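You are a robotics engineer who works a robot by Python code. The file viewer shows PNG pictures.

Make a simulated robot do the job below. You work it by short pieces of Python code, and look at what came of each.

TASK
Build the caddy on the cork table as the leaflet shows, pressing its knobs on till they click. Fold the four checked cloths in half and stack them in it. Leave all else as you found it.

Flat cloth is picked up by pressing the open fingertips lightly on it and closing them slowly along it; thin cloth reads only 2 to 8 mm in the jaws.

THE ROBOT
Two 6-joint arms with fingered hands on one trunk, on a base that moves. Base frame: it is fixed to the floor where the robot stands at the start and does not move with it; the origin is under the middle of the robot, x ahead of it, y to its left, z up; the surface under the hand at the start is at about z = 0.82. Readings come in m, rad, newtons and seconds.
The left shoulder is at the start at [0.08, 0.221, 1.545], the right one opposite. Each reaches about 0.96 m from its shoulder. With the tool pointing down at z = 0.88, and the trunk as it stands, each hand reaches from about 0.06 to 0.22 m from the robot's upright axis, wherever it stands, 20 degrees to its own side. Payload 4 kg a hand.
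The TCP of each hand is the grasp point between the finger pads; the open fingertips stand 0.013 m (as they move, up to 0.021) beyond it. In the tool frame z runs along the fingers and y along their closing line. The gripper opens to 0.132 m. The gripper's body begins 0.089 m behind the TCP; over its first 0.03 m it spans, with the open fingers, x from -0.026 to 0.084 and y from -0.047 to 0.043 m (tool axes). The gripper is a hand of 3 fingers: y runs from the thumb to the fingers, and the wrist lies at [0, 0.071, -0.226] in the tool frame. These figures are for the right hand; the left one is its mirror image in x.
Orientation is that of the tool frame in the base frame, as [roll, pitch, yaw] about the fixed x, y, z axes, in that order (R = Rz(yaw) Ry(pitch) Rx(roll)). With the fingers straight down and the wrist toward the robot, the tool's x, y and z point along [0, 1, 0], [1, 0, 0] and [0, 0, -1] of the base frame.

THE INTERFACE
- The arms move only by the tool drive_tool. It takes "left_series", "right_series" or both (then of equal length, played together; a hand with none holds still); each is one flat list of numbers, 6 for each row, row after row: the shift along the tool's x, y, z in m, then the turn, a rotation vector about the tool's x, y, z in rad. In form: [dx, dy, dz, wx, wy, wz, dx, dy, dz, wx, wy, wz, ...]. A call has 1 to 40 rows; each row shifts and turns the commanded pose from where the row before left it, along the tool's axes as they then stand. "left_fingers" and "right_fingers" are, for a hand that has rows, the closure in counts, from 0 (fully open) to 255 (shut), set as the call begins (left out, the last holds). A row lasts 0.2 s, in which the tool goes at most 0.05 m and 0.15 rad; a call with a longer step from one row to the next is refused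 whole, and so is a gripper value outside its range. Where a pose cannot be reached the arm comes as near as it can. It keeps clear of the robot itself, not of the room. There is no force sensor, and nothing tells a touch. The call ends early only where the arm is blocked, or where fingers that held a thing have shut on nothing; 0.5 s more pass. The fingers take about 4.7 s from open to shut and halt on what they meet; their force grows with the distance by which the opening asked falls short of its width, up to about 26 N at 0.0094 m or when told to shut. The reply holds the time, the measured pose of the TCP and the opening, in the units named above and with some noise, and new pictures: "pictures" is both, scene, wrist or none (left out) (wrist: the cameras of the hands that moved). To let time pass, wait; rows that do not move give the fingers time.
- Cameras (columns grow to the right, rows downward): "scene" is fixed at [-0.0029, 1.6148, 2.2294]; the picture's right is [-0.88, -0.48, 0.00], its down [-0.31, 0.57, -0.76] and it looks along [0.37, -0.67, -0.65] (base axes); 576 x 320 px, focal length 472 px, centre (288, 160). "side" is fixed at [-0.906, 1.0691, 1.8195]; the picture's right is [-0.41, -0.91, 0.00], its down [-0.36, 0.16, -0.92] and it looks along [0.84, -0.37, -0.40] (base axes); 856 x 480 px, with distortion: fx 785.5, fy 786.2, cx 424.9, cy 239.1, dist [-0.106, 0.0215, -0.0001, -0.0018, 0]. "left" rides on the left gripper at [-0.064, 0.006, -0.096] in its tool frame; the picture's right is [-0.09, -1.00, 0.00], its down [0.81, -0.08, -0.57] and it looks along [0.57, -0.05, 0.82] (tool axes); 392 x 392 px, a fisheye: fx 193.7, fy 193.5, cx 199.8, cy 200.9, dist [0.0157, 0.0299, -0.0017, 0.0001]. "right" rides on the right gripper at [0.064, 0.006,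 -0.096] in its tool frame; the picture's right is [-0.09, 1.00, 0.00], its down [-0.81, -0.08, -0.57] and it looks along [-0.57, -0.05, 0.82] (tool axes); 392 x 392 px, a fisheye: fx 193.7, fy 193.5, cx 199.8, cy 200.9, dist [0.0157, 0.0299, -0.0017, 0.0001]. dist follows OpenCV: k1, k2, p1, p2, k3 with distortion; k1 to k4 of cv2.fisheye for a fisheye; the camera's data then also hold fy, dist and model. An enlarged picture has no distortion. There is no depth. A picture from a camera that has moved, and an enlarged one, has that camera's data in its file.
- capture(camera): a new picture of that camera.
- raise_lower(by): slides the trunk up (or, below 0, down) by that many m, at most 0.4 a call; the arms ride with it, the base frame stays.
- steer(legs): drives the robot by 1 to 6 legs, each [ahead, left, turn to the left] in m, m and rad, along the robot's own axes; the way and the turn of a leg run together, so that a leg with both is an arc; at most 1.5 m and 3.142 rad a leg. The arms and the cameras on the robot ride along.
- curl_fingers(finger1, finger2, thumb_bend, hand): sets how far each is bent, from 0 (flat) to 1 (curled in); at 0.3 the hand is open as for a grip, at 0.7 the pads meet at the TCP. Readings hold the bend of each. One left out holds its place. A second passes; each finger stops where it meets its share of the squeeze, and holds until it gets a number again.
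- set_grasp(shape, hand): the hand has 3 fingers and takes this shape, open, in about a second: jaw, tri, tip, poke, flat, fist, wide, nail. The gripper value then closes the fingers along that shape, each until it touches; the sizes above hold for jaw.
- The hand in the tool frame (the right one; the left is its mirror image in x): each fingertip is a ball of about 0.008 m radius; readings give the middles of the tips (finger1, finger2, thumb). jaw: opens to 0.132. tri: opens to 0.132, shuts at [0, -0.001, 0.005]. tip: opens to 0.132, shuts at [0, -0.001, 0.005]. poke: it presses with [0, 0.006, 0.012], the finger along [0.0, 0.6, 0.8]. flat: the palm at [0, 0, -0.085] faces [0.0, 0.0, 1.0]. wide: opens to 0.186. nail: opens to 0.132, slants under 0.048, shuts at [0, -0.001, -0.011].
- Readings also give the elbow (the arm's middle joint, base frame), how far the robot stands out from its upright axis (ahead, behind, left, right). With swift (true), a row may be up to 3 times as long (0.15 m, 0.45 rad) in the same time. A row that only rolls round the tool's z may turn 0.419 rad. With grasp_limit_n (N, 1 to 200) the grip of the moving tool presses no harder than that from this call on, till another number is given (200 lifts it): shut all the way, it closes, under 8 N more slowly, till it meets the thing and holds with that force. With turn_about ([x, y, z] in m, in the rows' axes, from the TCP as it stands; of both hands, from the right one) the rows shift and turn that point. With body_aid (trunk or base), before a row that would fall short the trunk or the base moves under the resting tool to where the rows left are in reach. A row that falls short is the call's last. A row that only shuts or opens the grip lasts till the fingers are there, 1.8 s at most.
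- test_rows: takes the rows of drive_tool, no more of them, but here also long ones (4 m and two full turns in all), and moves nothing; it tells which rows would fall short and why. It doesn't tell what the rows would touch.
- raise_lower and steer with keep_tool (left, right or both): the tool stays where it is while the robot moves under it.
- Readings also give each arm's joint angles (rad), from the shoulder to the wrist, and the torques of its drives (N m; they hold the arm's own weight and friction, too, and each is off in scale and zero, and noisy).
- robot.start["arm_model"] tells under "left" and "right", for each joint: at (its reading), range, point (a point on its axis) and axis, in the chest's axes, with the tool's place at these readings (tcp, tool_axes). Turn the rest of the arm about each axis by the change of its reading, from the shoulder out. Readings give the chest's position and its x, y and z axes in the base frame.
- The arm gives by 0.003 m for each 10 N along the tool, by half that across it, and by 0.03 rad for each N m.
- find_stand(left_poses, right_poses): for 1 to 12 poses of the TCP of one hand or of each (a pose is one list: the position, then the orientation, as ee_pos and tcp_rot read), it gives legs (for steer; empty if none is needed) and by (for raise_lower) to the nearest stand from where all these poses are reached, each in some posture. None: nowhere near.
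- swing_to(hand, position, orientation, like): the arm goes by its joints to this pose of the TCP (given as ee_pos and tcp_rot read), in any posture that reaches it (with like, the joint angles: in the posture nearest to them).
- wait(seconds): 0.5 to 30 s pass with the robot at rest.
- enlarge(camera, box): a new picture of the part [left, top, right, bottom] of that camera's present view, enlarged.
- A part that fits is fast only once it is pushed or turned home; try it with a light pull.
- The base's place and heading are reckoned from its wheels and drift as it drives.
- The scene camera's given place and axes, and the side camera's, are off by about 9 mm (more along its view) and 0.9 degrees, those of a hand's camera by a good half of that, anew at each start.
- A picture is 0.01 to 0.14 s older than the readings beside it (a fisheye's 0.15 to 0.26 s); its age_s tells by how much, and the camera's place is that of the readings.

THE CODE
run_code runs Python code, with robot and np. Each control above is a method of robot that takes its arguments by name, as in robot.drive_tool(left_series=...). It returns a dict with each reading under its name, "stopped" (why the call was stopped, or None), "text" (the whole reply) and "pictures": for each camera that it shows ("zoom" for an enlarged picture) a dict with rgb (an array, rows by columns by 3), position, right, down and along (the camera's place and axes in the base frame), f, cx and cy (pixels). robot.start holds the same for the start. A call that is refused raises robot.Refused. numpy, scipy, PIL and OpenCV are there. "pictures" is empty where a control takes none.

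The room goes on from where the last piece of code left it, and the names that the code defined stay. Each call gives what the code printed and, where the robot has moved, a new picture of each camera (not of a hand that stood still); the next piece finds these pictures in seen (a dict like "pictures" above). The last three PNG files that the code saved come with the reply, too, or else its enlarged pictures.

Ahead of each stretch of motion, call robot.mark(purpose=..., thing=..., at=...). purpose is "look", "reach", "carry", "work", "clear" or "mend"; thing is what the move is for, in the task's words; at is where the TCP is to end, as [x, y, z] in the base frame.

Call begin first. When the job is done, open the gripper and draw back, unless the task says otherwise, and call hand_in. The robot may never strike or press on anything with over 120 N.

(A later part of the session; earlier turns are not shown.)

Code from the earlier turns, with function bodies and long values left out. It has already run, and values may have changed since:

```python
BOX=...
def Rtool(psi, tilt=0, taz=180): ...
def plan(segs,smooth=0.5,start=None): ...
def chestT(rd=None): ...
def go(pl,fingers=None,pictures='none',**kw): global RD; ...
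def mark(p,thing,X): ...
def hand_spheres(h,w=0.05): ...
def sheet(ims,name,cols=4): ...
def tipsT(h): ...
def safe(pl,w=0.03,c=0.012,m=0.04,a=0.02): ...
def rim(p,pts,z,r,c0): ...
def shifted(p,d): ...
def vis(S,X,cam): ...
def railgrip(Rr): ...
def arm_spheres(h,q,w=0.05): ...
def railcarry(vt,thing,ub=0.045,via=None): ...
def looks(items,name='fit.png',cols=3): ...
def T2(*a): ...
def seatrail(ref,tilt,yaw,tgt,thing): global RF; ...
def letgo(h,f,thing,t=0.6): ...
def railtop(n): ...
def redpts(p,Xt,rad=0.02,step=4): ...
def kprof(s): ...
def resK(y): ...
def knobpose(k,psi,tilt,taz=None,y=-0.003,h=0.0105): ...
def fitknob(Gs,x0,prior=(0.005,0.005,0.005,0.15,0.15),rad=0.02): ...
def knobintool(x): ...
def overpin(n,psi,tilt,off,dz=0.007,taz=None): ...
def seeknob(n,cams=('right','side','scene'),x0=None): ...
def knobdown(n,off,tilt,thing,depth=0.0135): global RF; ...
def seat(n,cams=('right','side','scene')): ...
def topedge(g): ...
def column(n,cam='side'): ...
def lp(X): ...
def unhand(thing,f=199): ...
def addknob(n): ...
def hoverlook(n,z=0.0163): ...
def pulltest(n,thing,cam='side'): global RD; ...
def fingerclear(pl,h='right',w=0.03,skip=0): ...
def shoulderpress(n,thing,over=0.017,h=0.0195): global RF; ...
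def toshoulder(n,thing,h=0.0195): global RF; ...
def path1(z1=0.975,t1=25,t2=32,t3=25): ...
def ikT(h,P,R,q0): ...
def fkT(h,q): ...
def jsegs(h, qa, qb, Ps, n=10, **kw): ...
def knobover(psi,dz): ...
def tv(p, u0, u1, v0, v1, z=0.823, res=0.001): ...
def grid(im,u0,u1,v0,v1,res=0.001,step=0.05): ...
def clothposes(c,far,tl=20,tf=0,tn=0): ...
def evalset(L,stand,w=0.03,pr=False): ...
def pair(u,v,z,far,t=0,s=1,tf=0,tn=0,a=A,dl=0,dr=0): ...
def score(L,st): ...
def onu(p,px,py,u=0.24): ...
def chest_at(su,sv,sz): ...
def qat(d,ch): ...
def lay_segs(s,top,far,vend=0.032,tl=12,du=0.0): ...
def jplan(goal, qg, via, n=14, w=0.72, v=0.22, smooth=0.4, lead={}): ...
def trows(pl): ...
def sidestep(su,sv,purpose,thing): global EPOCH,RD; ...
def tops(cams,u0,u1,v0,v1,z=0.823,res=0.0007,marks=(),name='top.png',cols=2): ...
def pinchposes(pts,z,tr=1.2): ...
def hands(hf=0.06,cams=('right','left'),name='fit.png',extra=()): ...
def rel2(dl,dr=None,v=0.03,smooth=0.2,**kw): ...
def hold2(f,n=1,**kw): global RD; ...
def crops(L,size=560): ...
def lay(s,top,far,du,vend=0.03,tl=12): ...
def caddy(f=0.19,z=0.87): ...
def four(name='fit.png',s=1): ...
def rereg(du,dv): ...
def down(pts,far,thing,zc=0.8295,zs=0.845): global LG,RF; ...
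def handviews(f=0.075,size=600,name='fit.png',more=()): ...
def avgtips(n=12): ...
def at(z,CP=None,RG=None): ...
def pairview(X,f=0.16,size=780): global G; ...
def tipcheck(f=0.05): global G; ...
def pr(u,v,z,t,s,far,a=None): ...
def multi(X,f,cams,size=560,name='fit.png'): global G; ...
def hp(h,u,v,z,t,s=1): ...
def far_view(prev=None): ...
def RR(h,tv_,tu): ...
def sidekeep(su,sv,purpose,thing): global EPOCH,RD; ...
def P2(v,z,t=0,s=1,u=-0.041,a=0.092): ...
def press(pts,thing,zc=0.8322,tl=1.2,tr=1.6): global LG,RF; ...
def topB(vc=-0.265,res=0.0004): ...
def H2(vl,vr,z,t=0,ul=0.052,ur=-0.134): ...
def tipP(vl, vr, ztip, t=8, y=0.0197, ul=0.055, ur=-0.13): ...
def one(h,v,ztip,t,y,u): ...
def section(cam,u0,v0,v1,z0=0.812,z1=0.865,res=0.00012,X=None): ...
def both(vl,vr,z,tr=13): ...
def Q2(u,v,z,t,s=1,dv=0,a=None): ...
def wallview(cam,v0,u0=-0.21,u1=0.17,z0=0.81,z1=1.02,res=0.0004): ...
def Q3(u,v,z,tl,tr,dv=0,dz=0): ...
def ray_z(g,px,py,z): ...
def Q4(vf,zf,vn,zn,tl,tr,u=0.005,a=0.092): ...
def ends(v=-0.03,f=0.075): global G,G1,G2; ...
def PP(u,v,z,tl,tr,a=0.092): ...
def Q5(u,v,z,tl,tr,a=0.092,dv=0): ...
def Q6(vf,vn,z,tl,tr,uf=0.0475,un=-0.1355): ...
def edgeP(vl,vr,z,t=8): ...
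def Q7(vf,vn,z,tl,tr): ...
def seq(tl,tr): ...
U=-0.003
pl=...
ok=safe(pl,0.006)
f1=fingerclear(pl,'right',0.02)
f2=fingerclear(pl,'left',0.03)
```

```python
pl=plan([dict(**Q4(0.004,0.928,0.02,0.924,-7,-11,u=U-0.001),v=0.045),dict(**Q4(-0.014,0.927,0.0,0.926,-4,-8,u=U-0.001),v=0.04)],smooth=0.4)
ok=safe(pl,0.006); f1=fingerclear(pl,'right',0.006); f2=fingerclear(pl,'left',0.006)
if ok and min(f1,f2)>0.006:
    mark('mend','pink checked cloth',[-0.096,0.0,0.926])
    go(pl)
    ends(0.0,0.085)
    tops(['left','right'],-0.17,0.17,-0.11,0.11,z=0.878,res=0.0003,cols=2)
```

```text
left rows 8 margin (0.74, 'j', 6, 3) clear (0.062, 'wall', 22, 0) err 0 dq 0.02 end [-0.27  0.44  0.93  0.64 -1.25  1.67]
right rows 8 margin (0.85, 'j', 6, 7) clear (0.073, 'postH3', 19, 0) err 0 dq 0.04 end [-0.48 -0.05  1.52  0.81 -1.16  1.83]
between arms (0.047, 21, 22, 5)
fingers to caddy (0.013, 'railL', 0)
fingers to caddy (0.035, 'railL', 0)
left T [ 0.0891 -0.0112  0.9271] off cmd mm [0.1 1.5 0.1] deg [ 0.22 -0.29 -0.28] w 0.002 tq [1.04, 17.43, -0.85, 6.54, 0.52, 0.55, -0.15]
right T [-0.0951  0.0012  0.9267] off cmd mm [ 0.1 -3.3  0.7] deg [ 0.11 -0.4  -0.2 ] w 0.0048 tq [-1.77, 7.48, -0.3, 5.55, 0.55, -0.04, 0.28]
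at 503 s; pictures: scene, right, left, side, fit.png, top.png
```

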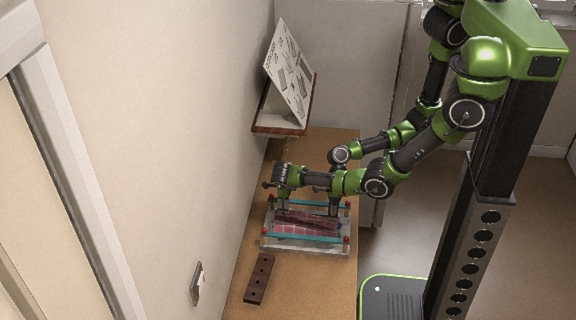

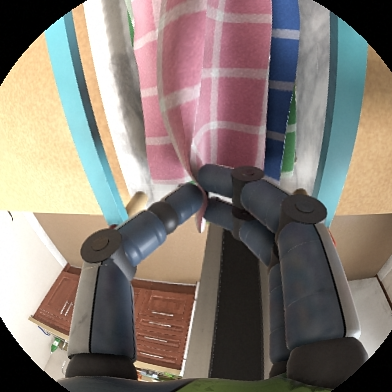

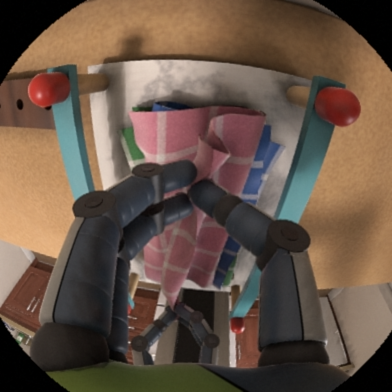

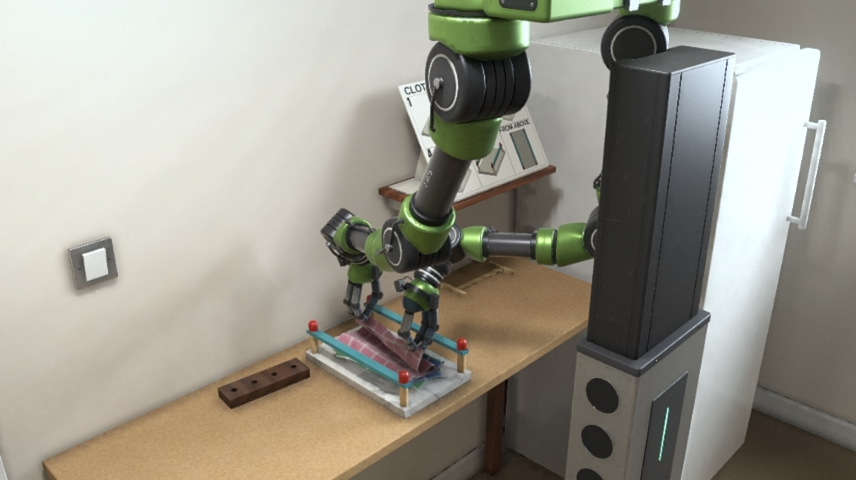

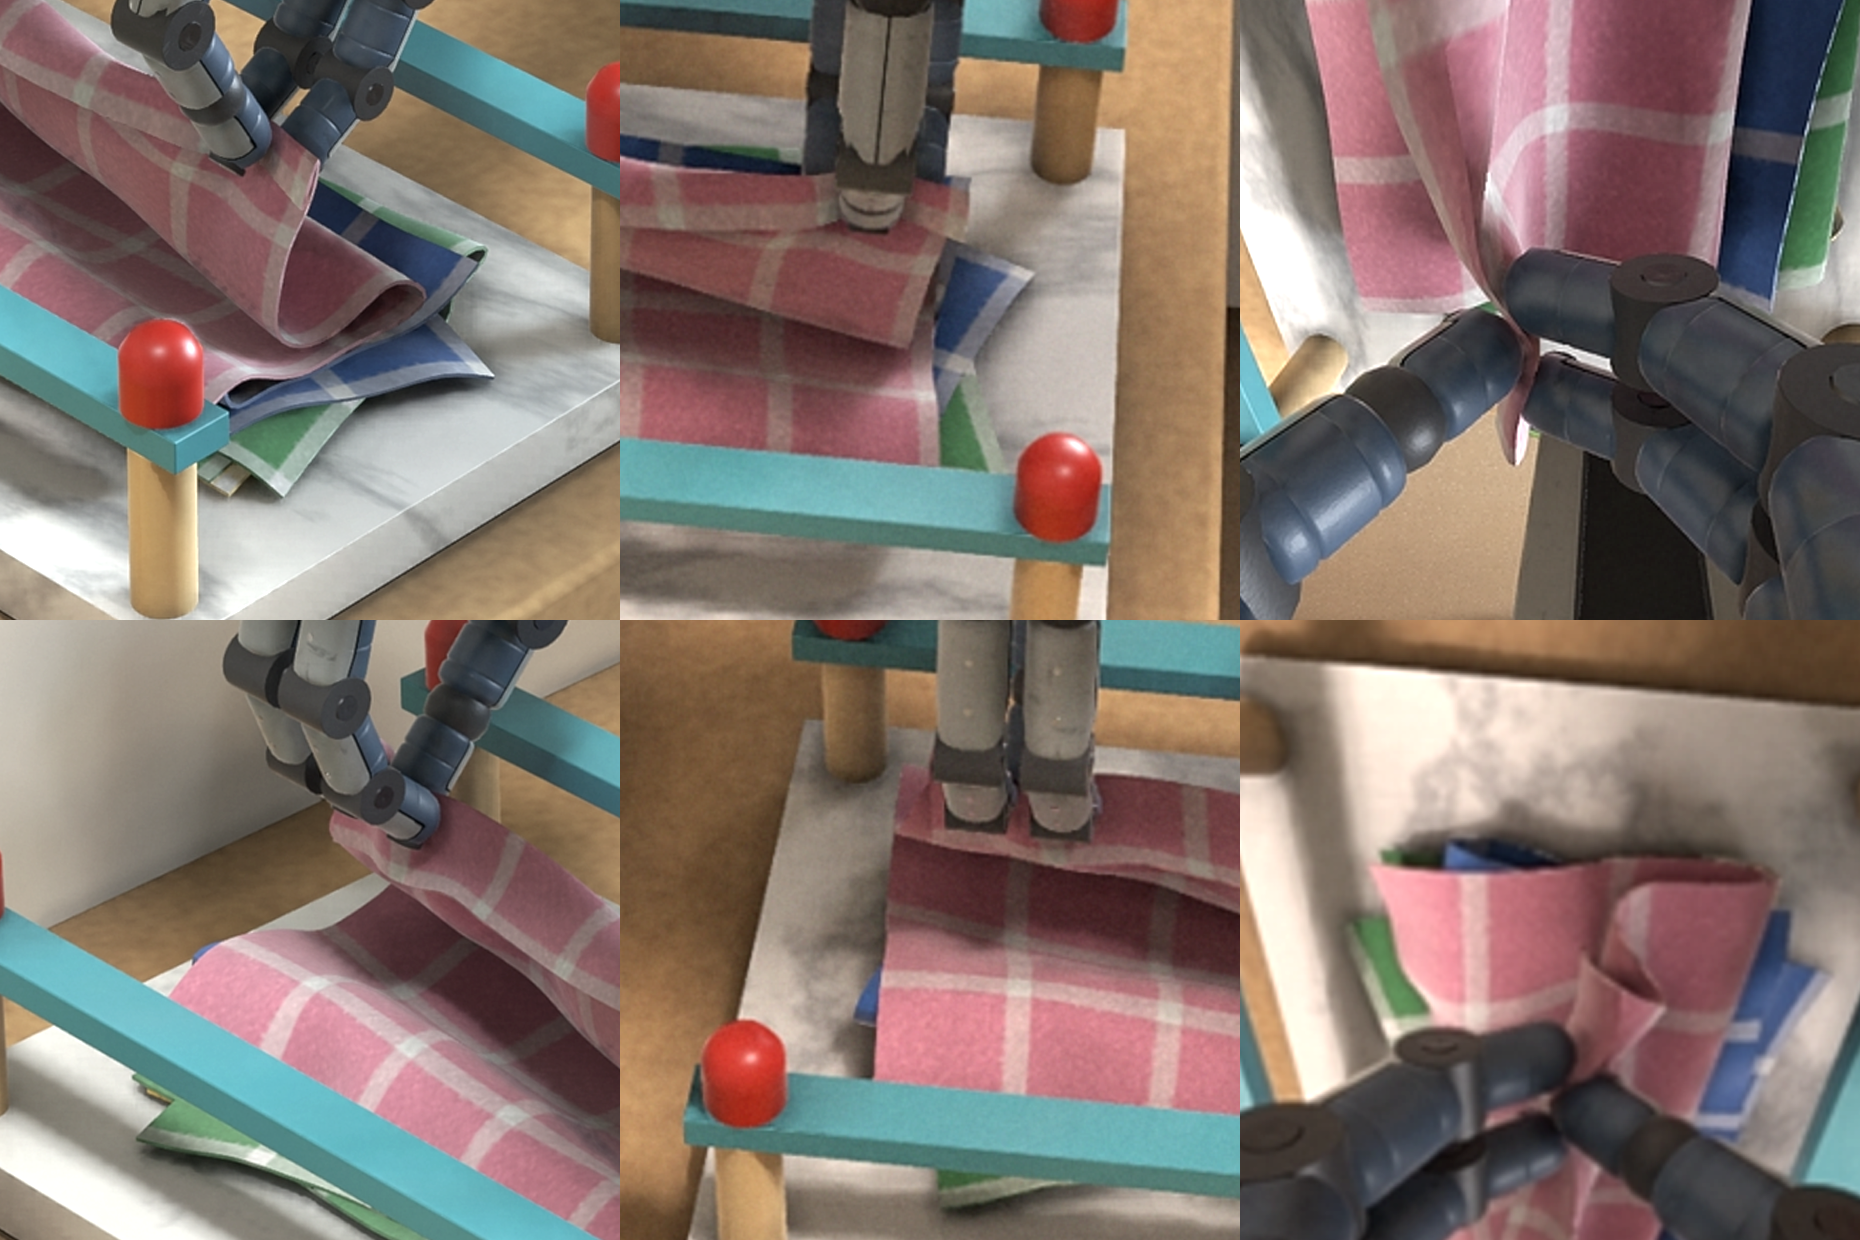

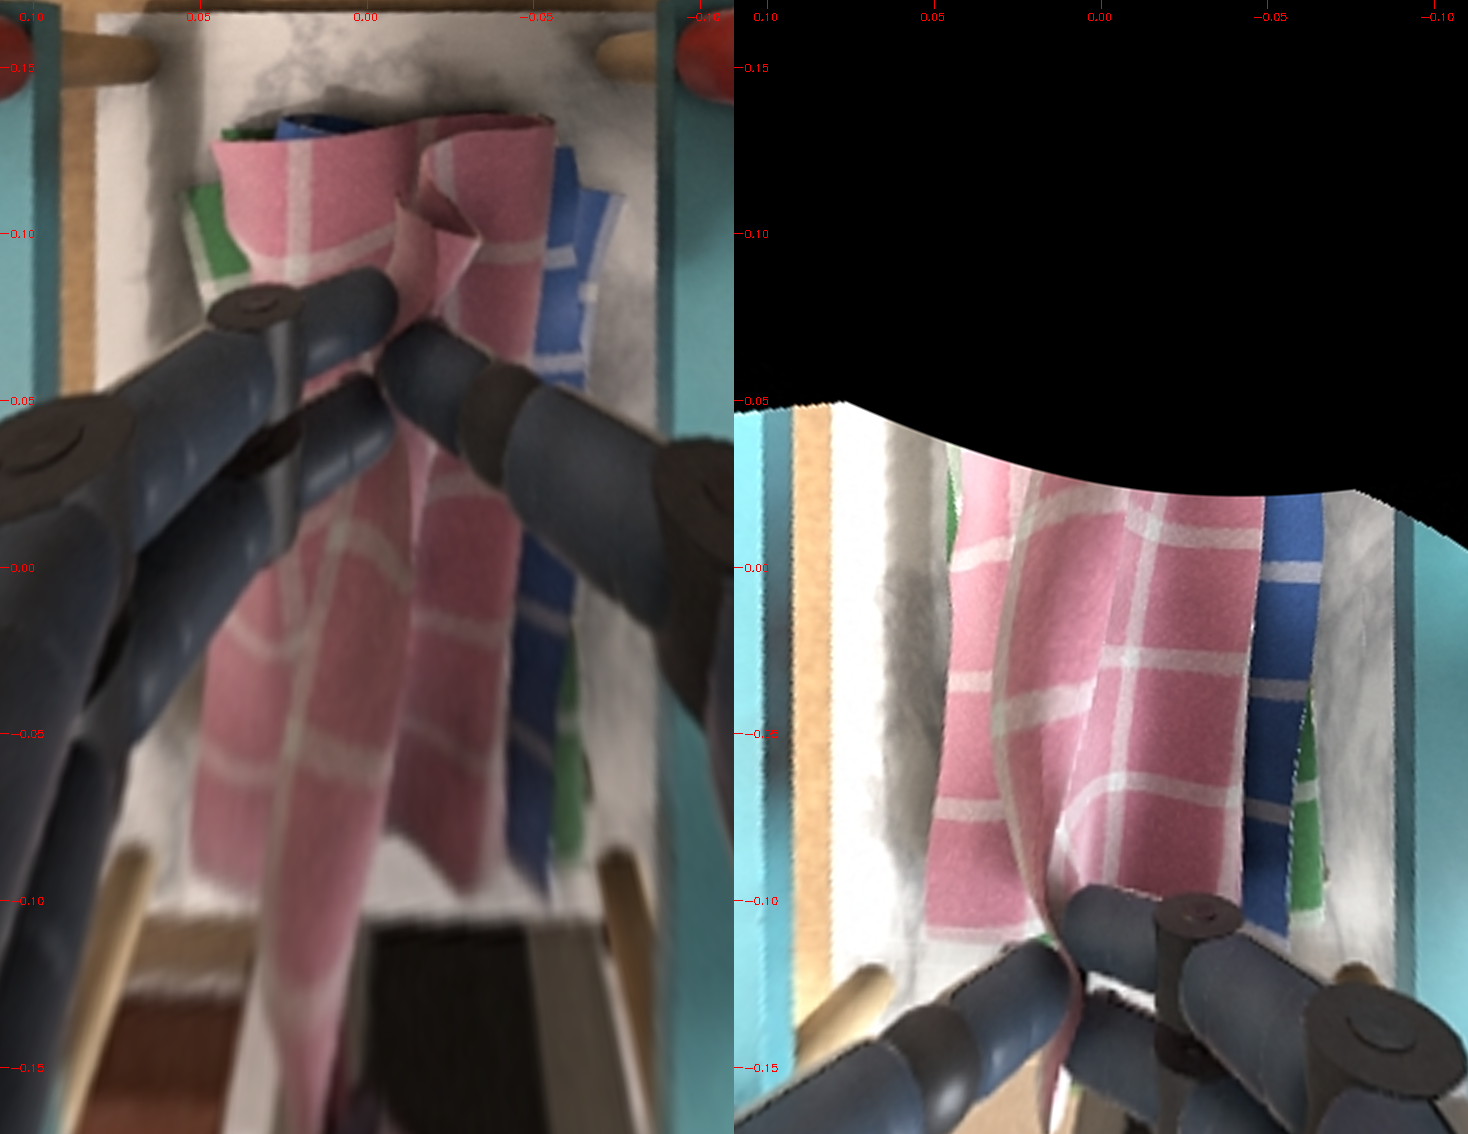

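```python
pl=plan([dict(**Q4(-0.011,0.927,0.010,0.923,-4,-8,u=U-0.001),t=0.5),dict(**Q4(-0.002,0.931,0.022,0.927,-4,-8,u=U-0.001),t=0.6)],smooth=0.3)
ok=safe(pl,0.04); f1=fingerclear(pl,'right',0.04); f2=fingerclear(pl,'left',0.04)
if ok and min(f1,f2)>0.006:
    mark('clear','pink checked cloth',[-0.096,0.022,0.927])
    go(pl,fingers={'left':185,'right':185})
    ends(0.01,0.085)
    tops(['left','right'],-0.17,0.17,-0.11,0.11,z=0.872,res=0.0003,cols=2)
```

```text
left rows 7 margin (0.73, 'j', 6, 6) clear (0.062, 'wall', 22, 0) err 0 dq 0.01 end [-0.25  0.42  0.97  0.64 -1.28  1.67]
right rows 7 margin (0.85, 'j', 6, 0) clear (0.09, 'postH4', 18, 0) err 0 dq 0.01 end [-0.53 -0.02  1.5   0.79 -1.12  1.87]
between arms (0.047, 21, 22, 0)
fingers to caddy (0.025, 'railL', 6)
fingers to caddy (0.032, 'railR', 0)
left T [ 0.0897 -0.      0.9312] off cmd mm [0.7 0.7 0.2] deg [ 0.1  -0.4  -0.17] w 0.0362 tq [-0.49, 16.71, -1.24, 5.92, 0.49, 0.18, 0.11]
right T [-0.0948  0.0234  0.9274] off cmd mm [ 0.4 -3.1  0.4] deg [-0.   -0.4  -0.09] w 0.0348 tq [-1.16, 9.11, -0.33, 5.8, 0.41, 0.43, 0.1]
at 505 s; pictures: scene, right, left, side, fit.png, top.png
```

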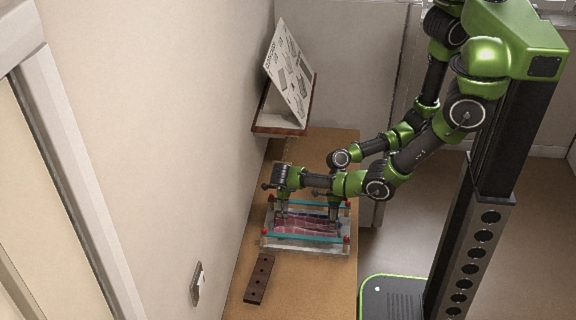

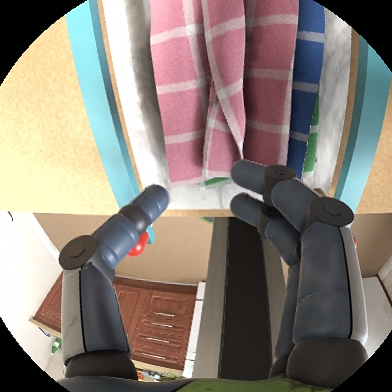

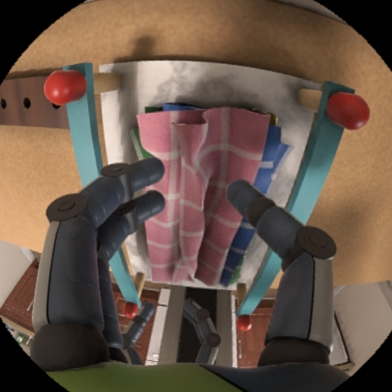

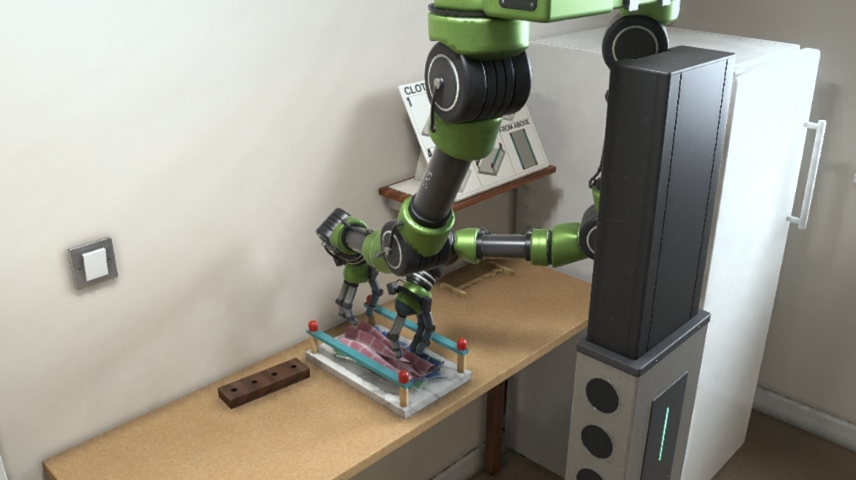

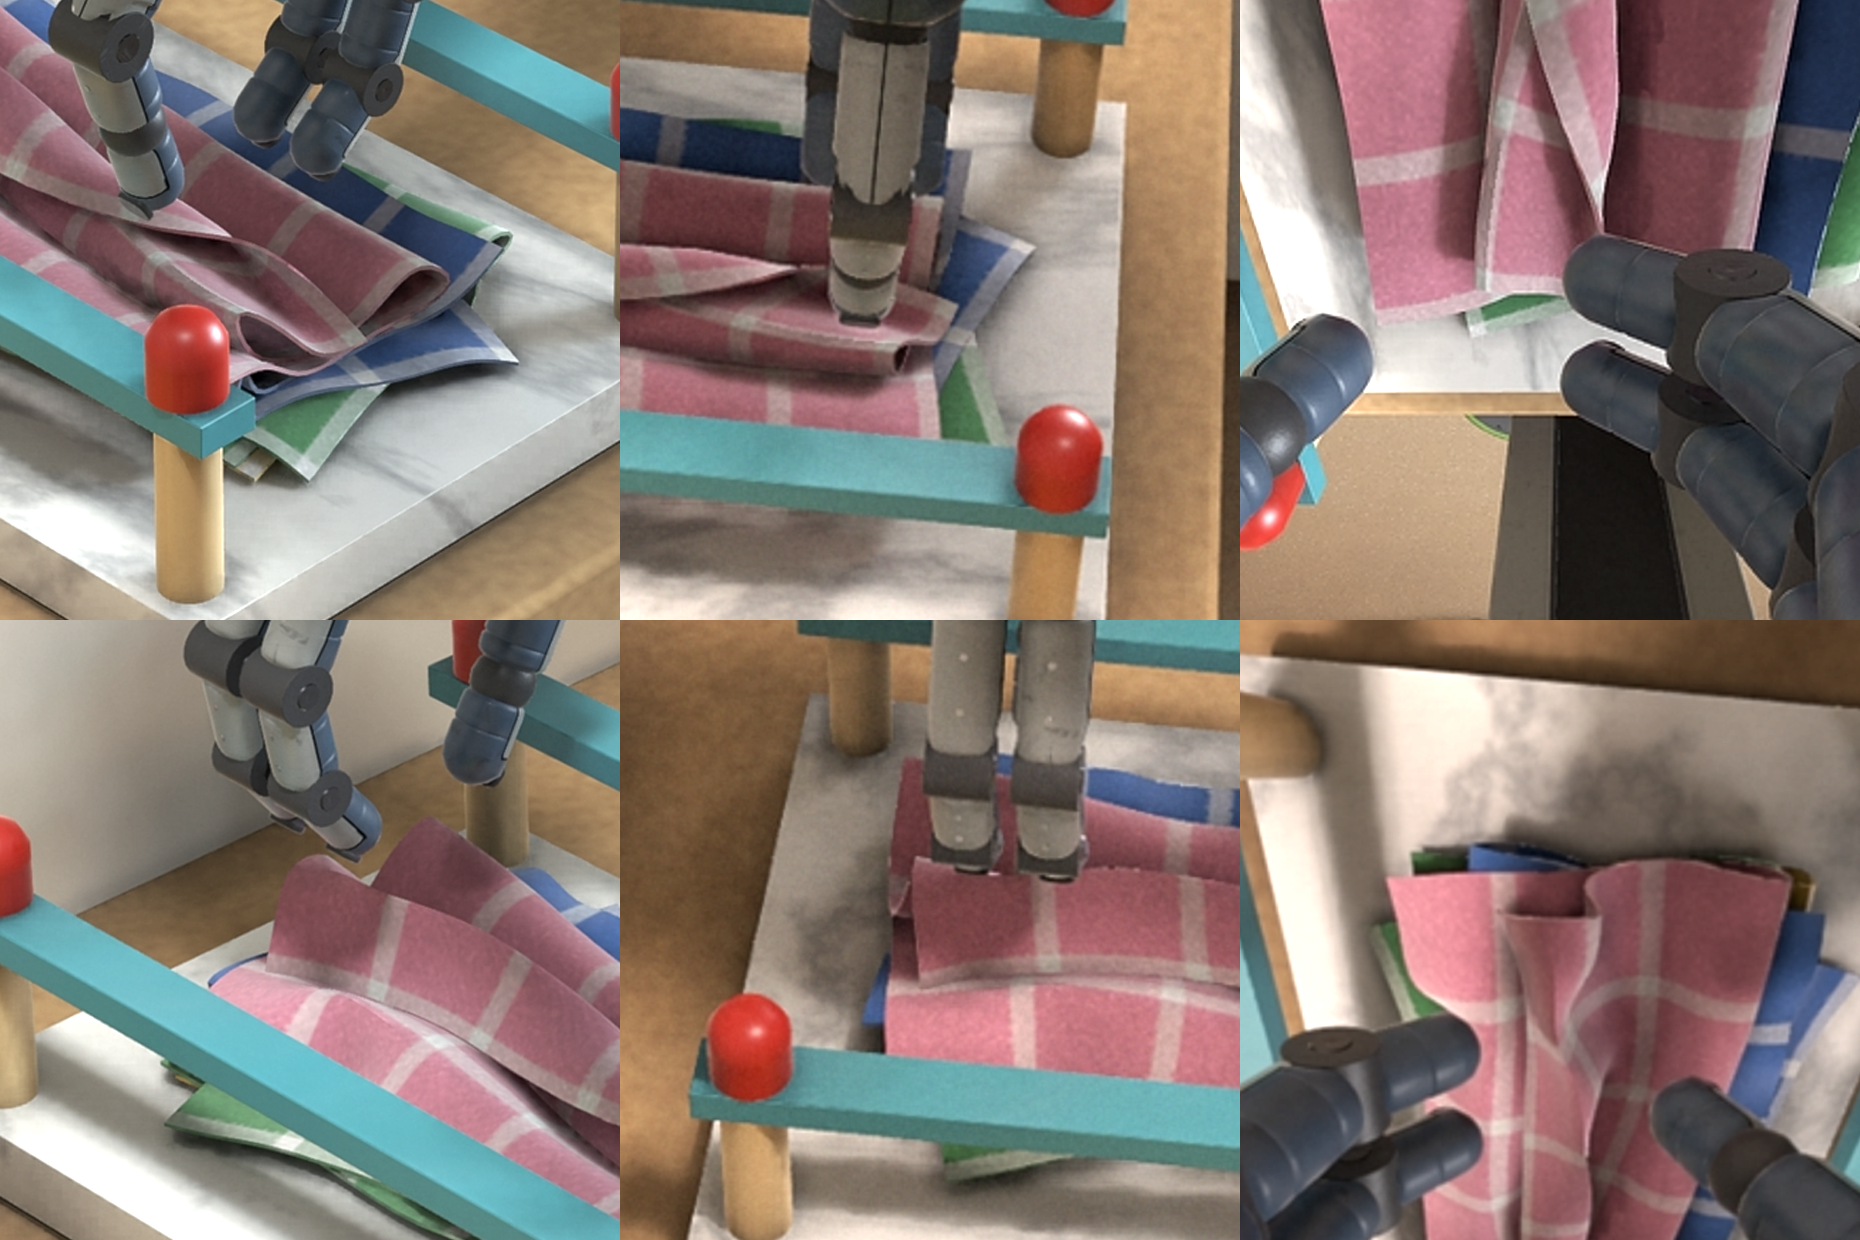

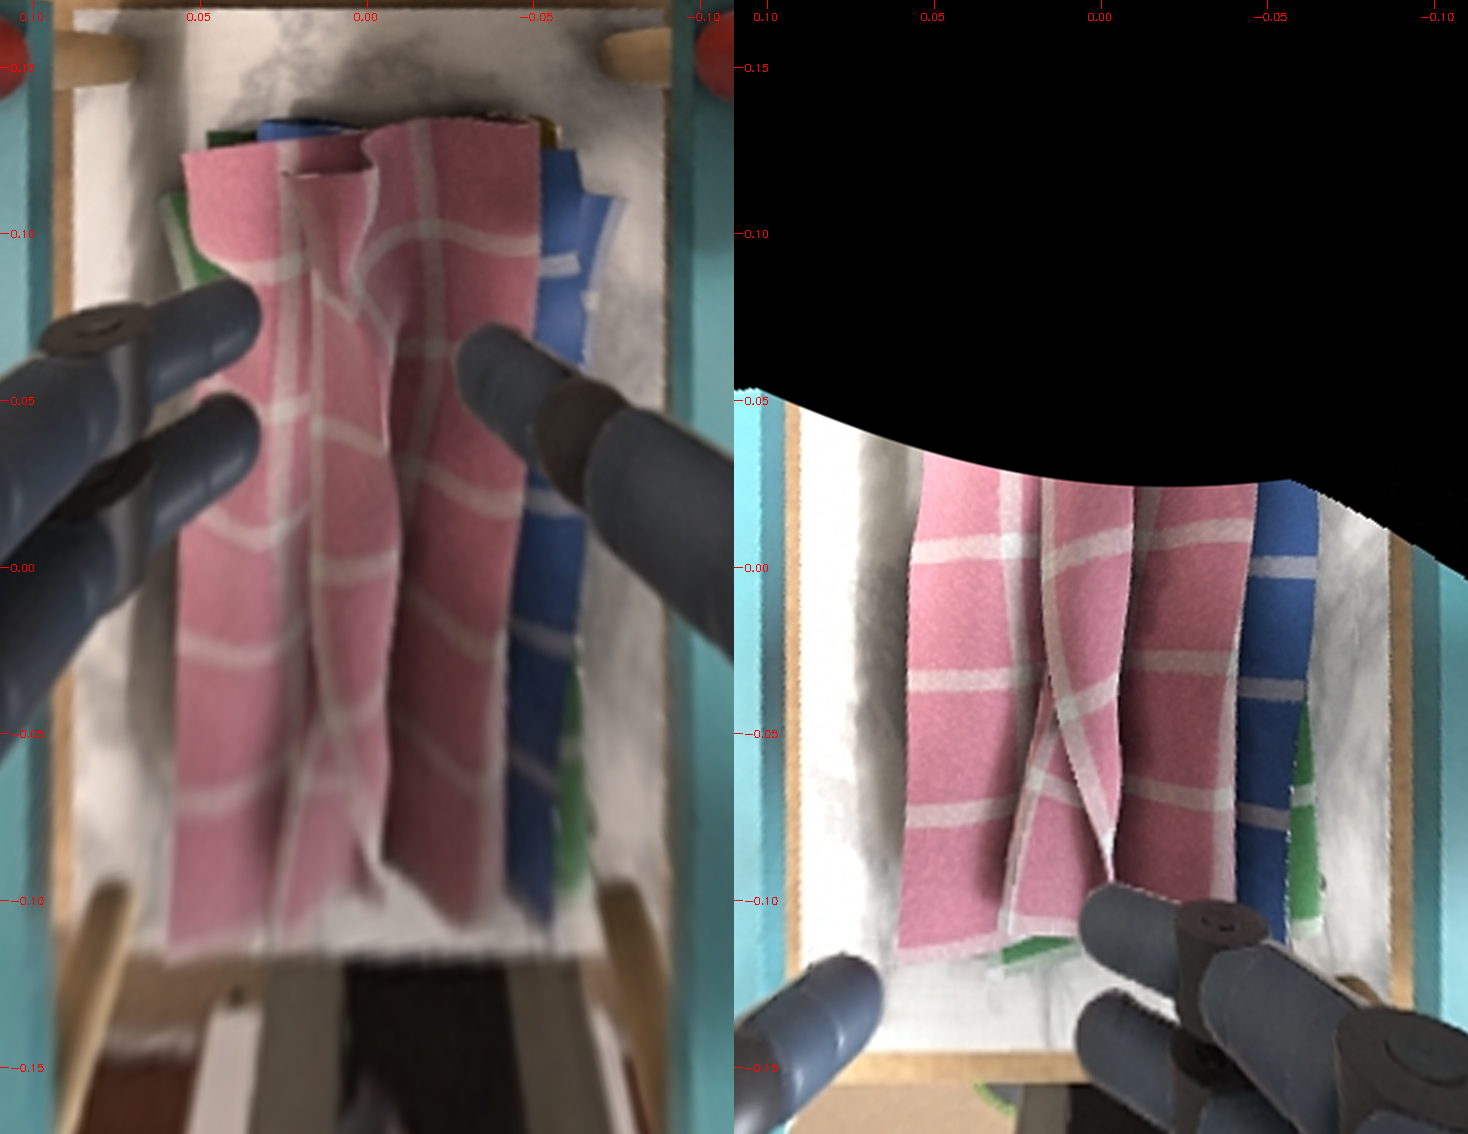

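```python
Gn=multi([-0.08,0.0,0.875],0.06,['side','scene','right'],size=620); A1=[Gn[c]['rgb'] for c in Gn]
Gm=multi([-0.0,0.0,0.88],0.06,['side','scene','right'],size=620); A2=[Gm[c]['rgb'] for c in Gm]
Gf=multi([0.09,0.0,0.885],0.06,['side','scene','left'],size=620); A3=[Gf[c]['rgb'] for c in Gf]
sheet([np.clip(a.astype(float)*1.25,0,255).astype(np.uint8) for a in A1+A2+A3],'fit.png',3)
```

```text
at 505 s; pictures: fit.png
```

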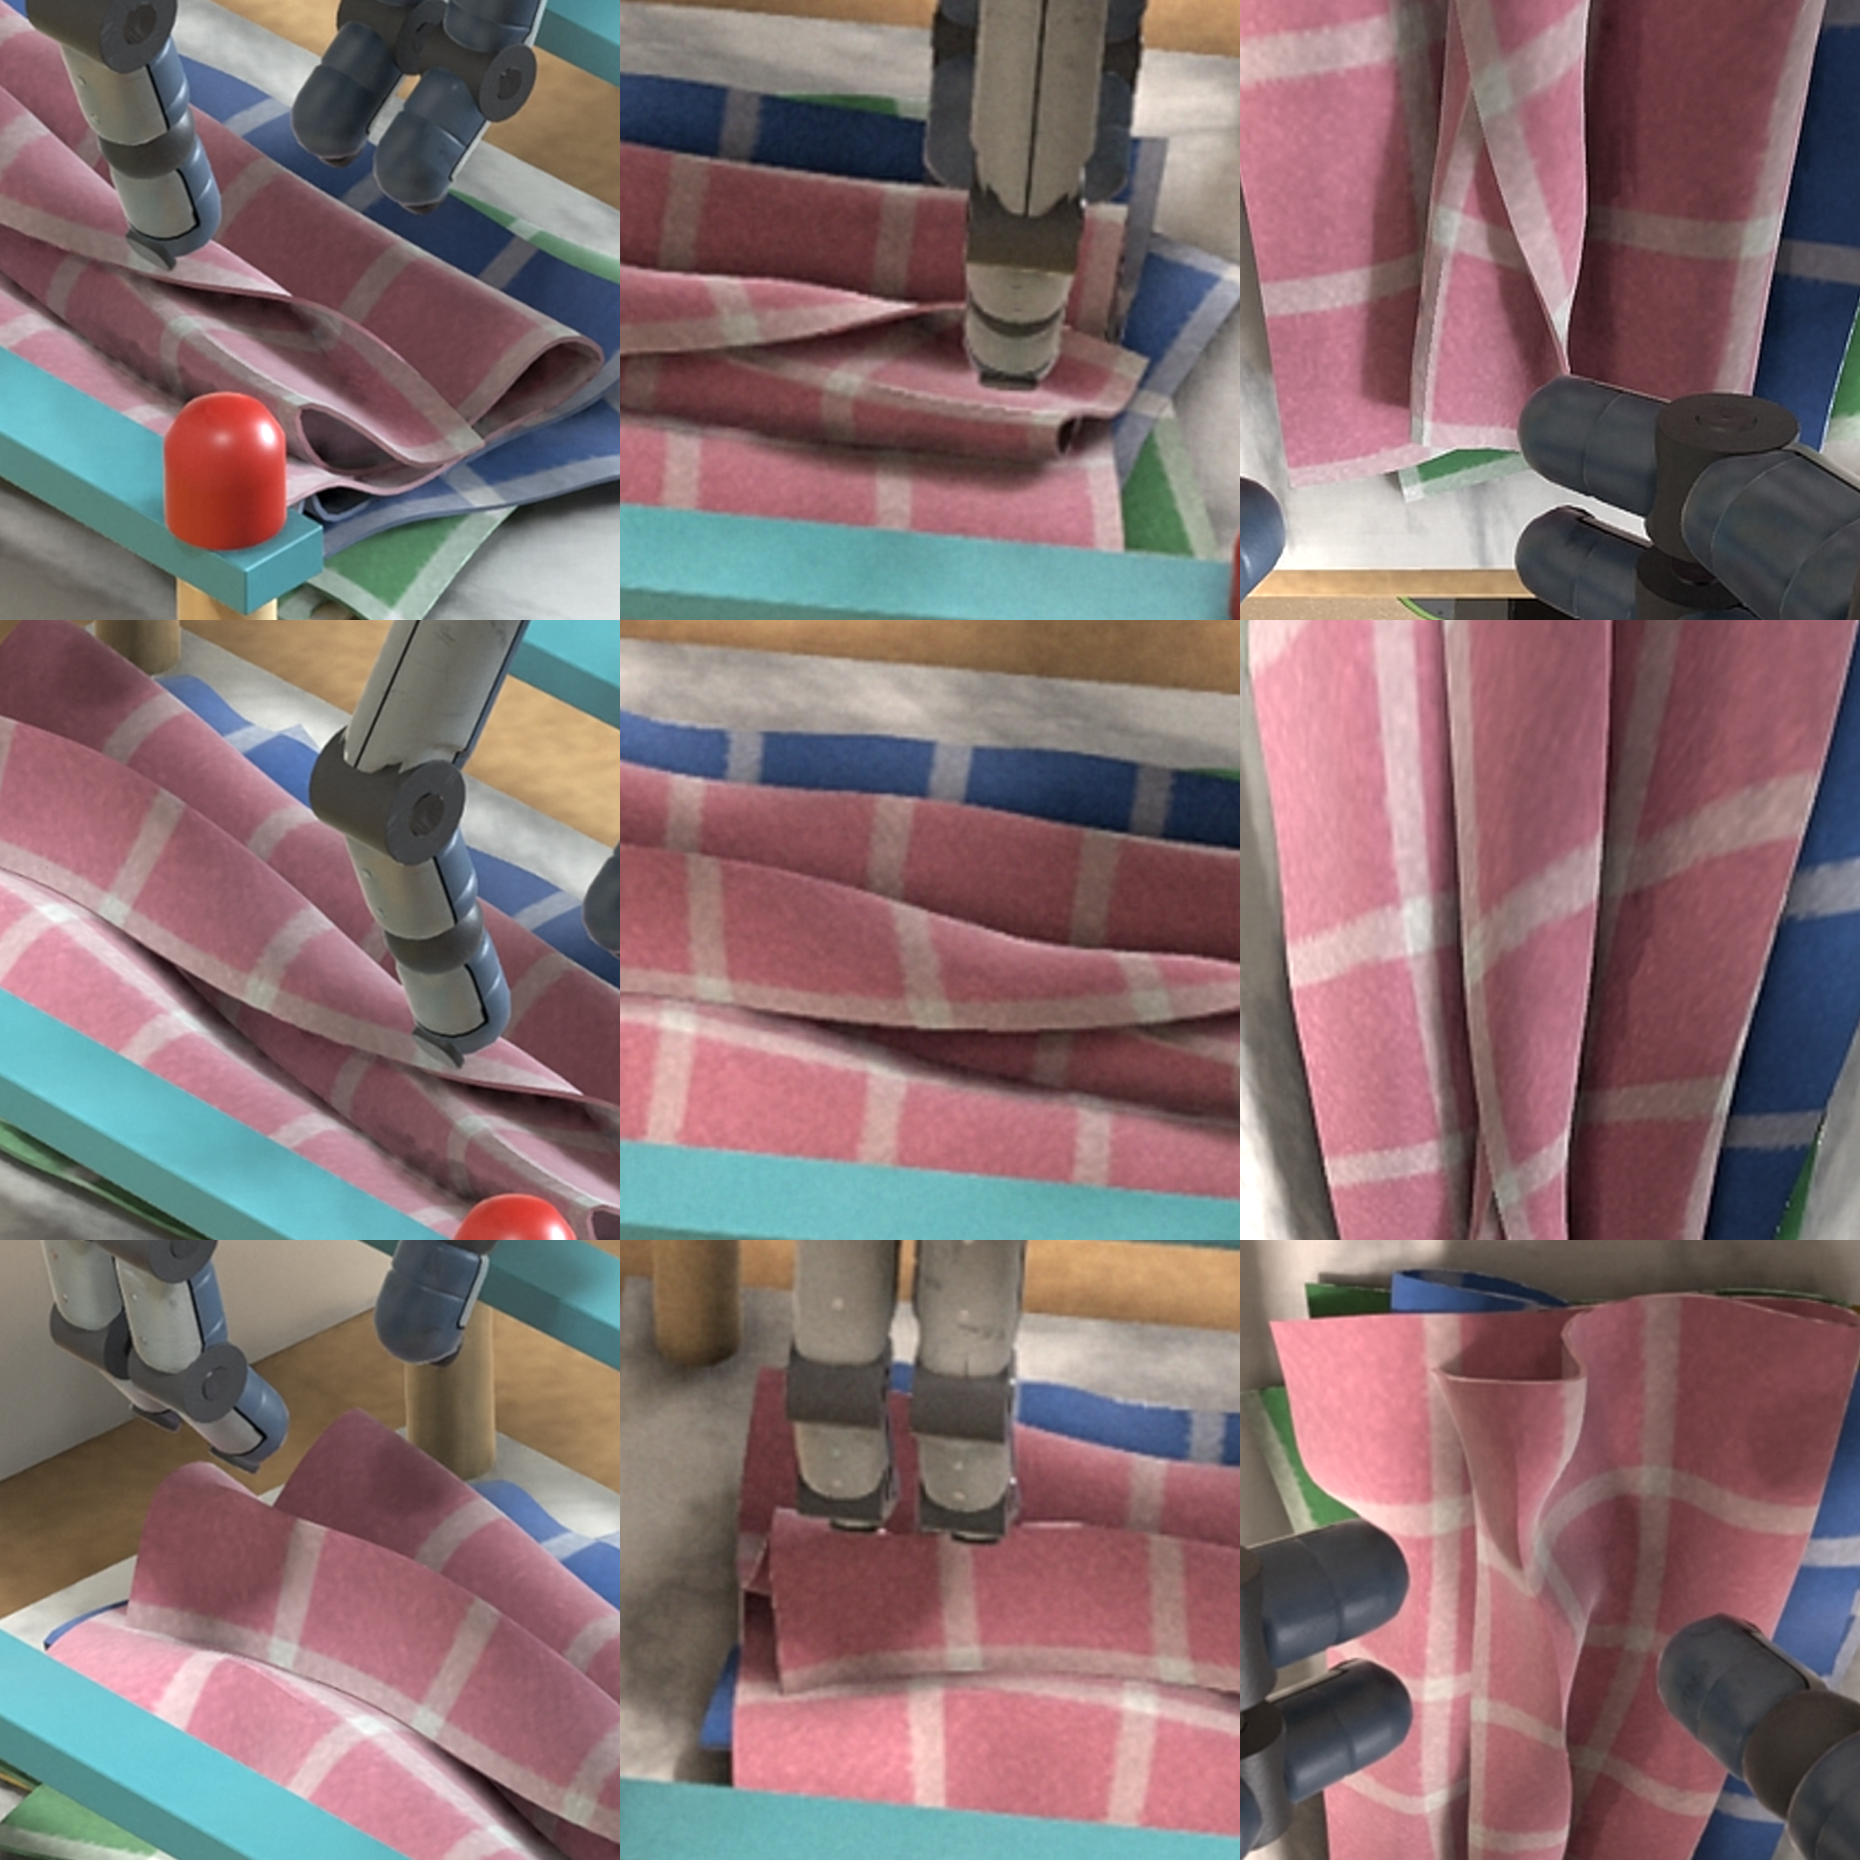

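```python
def tt(nm,*a):
    X,e=T2(*a); print(f'{nm:22s}',np.round(X,4),e); return X
G=Gn
tt('near corner',('side',484,440),('scene',1148,358))
tt('edge at twist',('side',290,295),('scene',915,306),('right',1566,350))
tt('edge l5',('side',335,320),('scene',975,312))
tt('edge l4',('side',120,250),('scene',745,335),('right',1492,92))
tt('s5 x l5',('side',178,325),('scene',842,378),('right',1447,228))
tt('s5 edge',('side',298,400),('scene',1062,412),('right',1420,440))
tt('s3 x l5',('side',425,262),('scene',900,190),('right',1755,240))
tt('s3 edge',('side',562,338),('scene',1115,210))
G=Gm; o=620
tt('edge l3',('side',260,1000-o),('scene',935,1020-o),('right',1472,968-o))
tt('edge l2',('side',115,915-o),('scene',712,992-o))
tt('crest l3',('side',305,905-o),('scene',905,905-o),('right',1598,860-o))
tt('crest l2',('side',170,795-o),('scene',700,850-o))
tt('bottom s1 l3',('side',185,1020-o),('scene',888,1065-o),('right',1415,925-o))
G=Gf; o=1240
tt('far corner',('side',126,1622-o),('scene',780,1690-o),('left',1433,1371-o))
tt('far crest end',('side',170,1475-o),('scene',778,1520-o),('left',1580,1378-o))
tt('edge l1',('side',284,1662-o),('scene',965,1660-o),('left',1485,1555-o))
tt('crest l1',('side',310,1524-o),('scene',957,1540-o),('left',1532,1588-o))
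tt('edge l2',('side',424,1732-o),('scene',1176,1675-o),('left',1480,1712-o))
tt('crest l2',('side',487,1605-o),('scene',1166,1535-o),('left',1565,1740-o))
tt('fold end',('side',357,1410-o),('scene',762,1372-o),('left',1858,1322-o))
tt('bottom s1 l1',('side',222,1650-o),('scene',925,1690-o),('left',1445,1520-o))
tt('bottom s1 l2',('side',365,1722-o),('scene',1138,1697-o),('left',1443,1688-o))
print(tipsT('left'),tipsT('right'))
```

```text
near corner            [-0.1226 -0.0044  0.8626] [0.0002, 0.0002]
edge at twist          [-0.0803  0.0013  0.8803] [0.0032, 0.0039, 0.0069]
edge l5                [-0.0885  0.0015  0.8773] [0.0001, 0.0001]
edge l4                [-0.0428  0.0118  0.877 ] [0.0025, 0.0021, 0.0019]
s5 x l5                [-0.0639  0.0191  0.8738] [0.0007, 0.0007, 0.0001]
s5 edge                [-0.1056  0.0274  0.8792] [0.0009, 0.0012, 0.0005]
s3 x l5                [-0.0723 -0.039   0.8651] [0.0005, 0.0007, 0.0007]
s3 edge                [-0.1141 -0.0357  0.8682] [0.0008, 0.0008]
edge l3                [-0.0022  0.0158  0.8723] [0.0004, 0.0004, 0.0007]
edge l2                [0.0409 0.014  0.8721] [0.0, 0.0]
crest l3               [ 0.0071 -0.0072  0.8794] [0.0013, 0.0015, 0.0013]
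crest l2               [ 0.0458 -0.0062  0.8891] [0.0006, 0.0006]
bottom s1 l3           [0.006  0.0275 0.8703] [0.0008, 0.0009, 0.0009]
far corner             [0.1165 0.0252 0.8688] [0.0003, 0.0005, 0.0007]
far crest end          [0.1228 0.0004 0.8892] [0.005, 0.0031, 0.0033]
edge l1                [0.0813 0.0145 0.8703] [0.0005, 0.0004, 0.0003]
crest l1               [0.0852 0.0031 0.8931] [0.0009, 0.0011, 0.0006]
edge l2                [0.0406 0.0146 0.8719] [0.0006, 0.0003, 0.0003]
crest l2               [ 0.0458 -0.0068  0.8878] [0.0005, 0.0009, 0.0006]
fold end               [ 0.1319 -0.0489  0.8789] [0.0008, 0.0015, 0.0016]
bottom s1 l1           [0.0887 0.0234 0.8723] [0.001, 0.0011, 0.0007]
bottom s1 l2           [0.0476 0.0232 0.8743] [0.0006, 0.0008, 0.0004]
[[ 0.1016  0.026   0.928 ]
 [ 0.0783  0.0268  0.9283]
 [ 0.0896 -0.0265  0.9247]] [[-0.0823 -0.0021  0.9189]
 [-0.1071 -0.0017  0.9189]
 [-0.0946  0.0512  0.926 ]]
at 505 s; pictures: none, as the robot has not moved
```

```python
def tipsof(h,P,R,w=0.0):
    sx=1 if h=='right' else -1
    T=np.array([[0.012*sx,0.008+w/2,0.005],[-0.012*sx,0.008+w/2,0.005],[0,-0.009-w/2,0.004]])
    return P+T@R.T
for h,u in(('left',0.08),('right',-0.09)):
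    for t in(-5,-10,-15,-20,-25):
        R=Rtool(90 if h=='left' else -90,t,90); out=[]
        for v in(0.035,0.04,0.045,0.05):
            P=np.array([u,v,0.887]); hs=hand_spheres(h,0.0)[:18]; S=P+hs[:,:3]@R.T; lo,hi=BOX['railL']
            out.append(round(float((np.linalg.norm(np.maximum(0,np.maximum(np.array(lo)-S,S-np.array(hi))),axis=1)-hs[:,3]).min()),4))
        print(h,t,out,np.round(tipsof(h,np.zeros(3),R)[1:,1:],4).tolist())
for tl,tr in((-10,-10),(-15,-10),(-20,-10),(-15,-15),(-20,-20)):
    print(tl,tr,evalset([('e',Q4(0.04,0.887,0.04,0.887,tl,tr,u=-0.005,a=0.085))],(*chestT()[0][:2],0,chestT()[0][2]),0.0))
```

```text
left -5 [0.0093, 0.0048, -0.0002, -0.0052] [[0.0084, -0.0043], [-0.0086, -0.0048]]
left -10 [0.0113, 0.0063, 0.0014, -0.0036] [[0.0087, -0.0035], [-0.0082, -0.0055]]
left -15 [0.0132, 0.0082, 0.0033, -0.0015] [[0.009, -0.0028], [-0.0077, -0.0062]]
left -20 [0.0152, 0.0103, 0.0055, 0.0008] [[0.0092, -0.002], [-0.0071, -0.0068]]
left -25 [0.0175, 0.0126, 0.0079, 0.0033] [[0.0094, -0.0012], [-0.0065, -0.0074]]
right -5 [0.0081, 0.0048, -0.0002, -0.0052] [[-0.0075, -0.0057], [0.0093, -0.0032]]
right -10 [0.0113, 0.0063, 0.0014, -0.0036] [[-0.007, -0.0063], [0.0096, -0.0024]]
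right -15 [0.0132, 0.0082, 0.0033, -0.0015] [[-0.0064, -0.0069], [0.0097, -0.0015]]
right -20 [0.0152, 0.0103, 0.0055, 0.0008] [[-0.0058, -0.0074], [0.0098, -0.0007]]
right -25 [0.0175, 0.0126, 0.0079, 0.0033] [[-0.0051, -0.0079], [0.0098, 0.0002]]
-10 -10 (0.79, (0.056, 'postH2', 22), 0.033, 0.0)
-15 -10 (0.77, (0.06, 'postH3', 19), 0.033, 0.0)
-20 -10 (0.73, (0.06, 'postH3', 19), 0.033, 0.0)
-15 -15 (0.77, (0.061, 'postH2', 22), 0.034, 0.0)
-20 -20 (0.73, (0.066, 'postH2', 22), 0.034, 0.0)
at 505 s; pictures: none, as the robot has not moved
```

```python
W=0.09; Y=-(W/2+0.008)
def S2(vf,zf,vn,zn,tl=-27,tr=-27,uf=0.06,un=-0.09): return {'left':one('left',vf,zf,tl,Y,uf),'right':one('right',vn,zn,tr,Y,un)}
segs=[dict(**S2(0.011,0.903,-0.014,0.897),t=1.8),dict(**S2(0.010,0.880,-0.014,0.875),v=0.03),dict(**S2(0.025,0.8815,0.02,0.883),v=0.03),dict(**S2(0.046,0.876,0.055,0.885),v=0.03)]
pl=plan(segs,smooth=0.3)
safe(pl,W); fingerclear(pl,'right',W,skip=8); fingerclear(pl,'left',W,skip=8); trows(pl)
p0=plan(segs[:1],smooth=0.4)
for i in range(len(p0['left'])):
    w=min(W,0.036+0.028*0.2*i); sub={h:[p0[h][i]] for h in p0}; print(i,round(w,3),end=' '); fingerclear(sub,'right',w); fingerclear(sub,'left',w)
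```

```text
left rows 27 margin (0.65, 'j', 6, 9) clear (0.054, 'postH2', 22, 27) err 0 dq 0.05 end [-0.26  0.35  1.01  0.23 -1.31  1.78]
right rows 27 margin (0.88, 'j', 6, 0) clear (0.063, 'postH4', 18, 14) err 0 dq 0.05 end [-0.55  0.07  1.22  1.27 -0.96  1.5 ]
between arms (0.012, 21, 22, 25)
NOT RUN
fingers to caddy (0.012, 'railL', 15)
fingers to caddy (0.017, 'railL', 15)
every row is in reach
left fingertips at the last pose, as now bent (base frame): [[0.562, 0.661, 0.912], [0.54, 0.652, 0.912], [0.569, 0.613, 0.889]]
right fingertips at the last pose, as now bent (base frame): [[0.437, 0.569, 0.898], [0.415, 0.56, 0.898], [0.408, 0.608, 0.922]]
0 0.036 fingers to caddy (0.026, 'railL', 0)
fingers to caddy (0.044, 'railR', 0)
1 0.042 fingers to caddy (0.024, 'railL', 0)
fingers to caddy (0.043, 'railR', 0)
2 0.047 fingers to caddy (0.023, 'railL', 0)
fingers to caddy (0.041, 'railL', 0)
3 0.053 fingers to caddy (0.022, 'railL', 0)
fingers to caddy (0.034, 'railL', 0)
4 0.058 fingers to caddy (0.022, 'railL', 0)
fingers to caddy (0.03, 'railL', 0)
5 0.064 fingers to caddy (0.022, 'railL', 0)
fingers to caddy (0.027, 'railL', 0)
6 0.07 fingers to caddy (0.024, 'railL', 0)
fingers to caddy (0.027, 'railL', 0)
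7 0.075 fingers to caddy (0.025, 'railL', 0)
fingers to caddy (0.03, 'railL', 0)
8 0.081 fingers to caddy (0.028, 'railL', 0)
fingers to caddy (0.033, 'railL', 0)
9 0.086 fingers to caddy (0.031, 'railL', 0)
fingers to caddy (0.036, 'railL', 0)
10 0.09 fingers to caddy (0.033, 'railL', 0)
fingers to caddy (0.039, 'railL', 0)
11 0.09 fingers to caddy (0.033, 'railL', 0)
fingers to caddy (0.039, 'railL', 0)
at 505 s; pictures: scene, side
```

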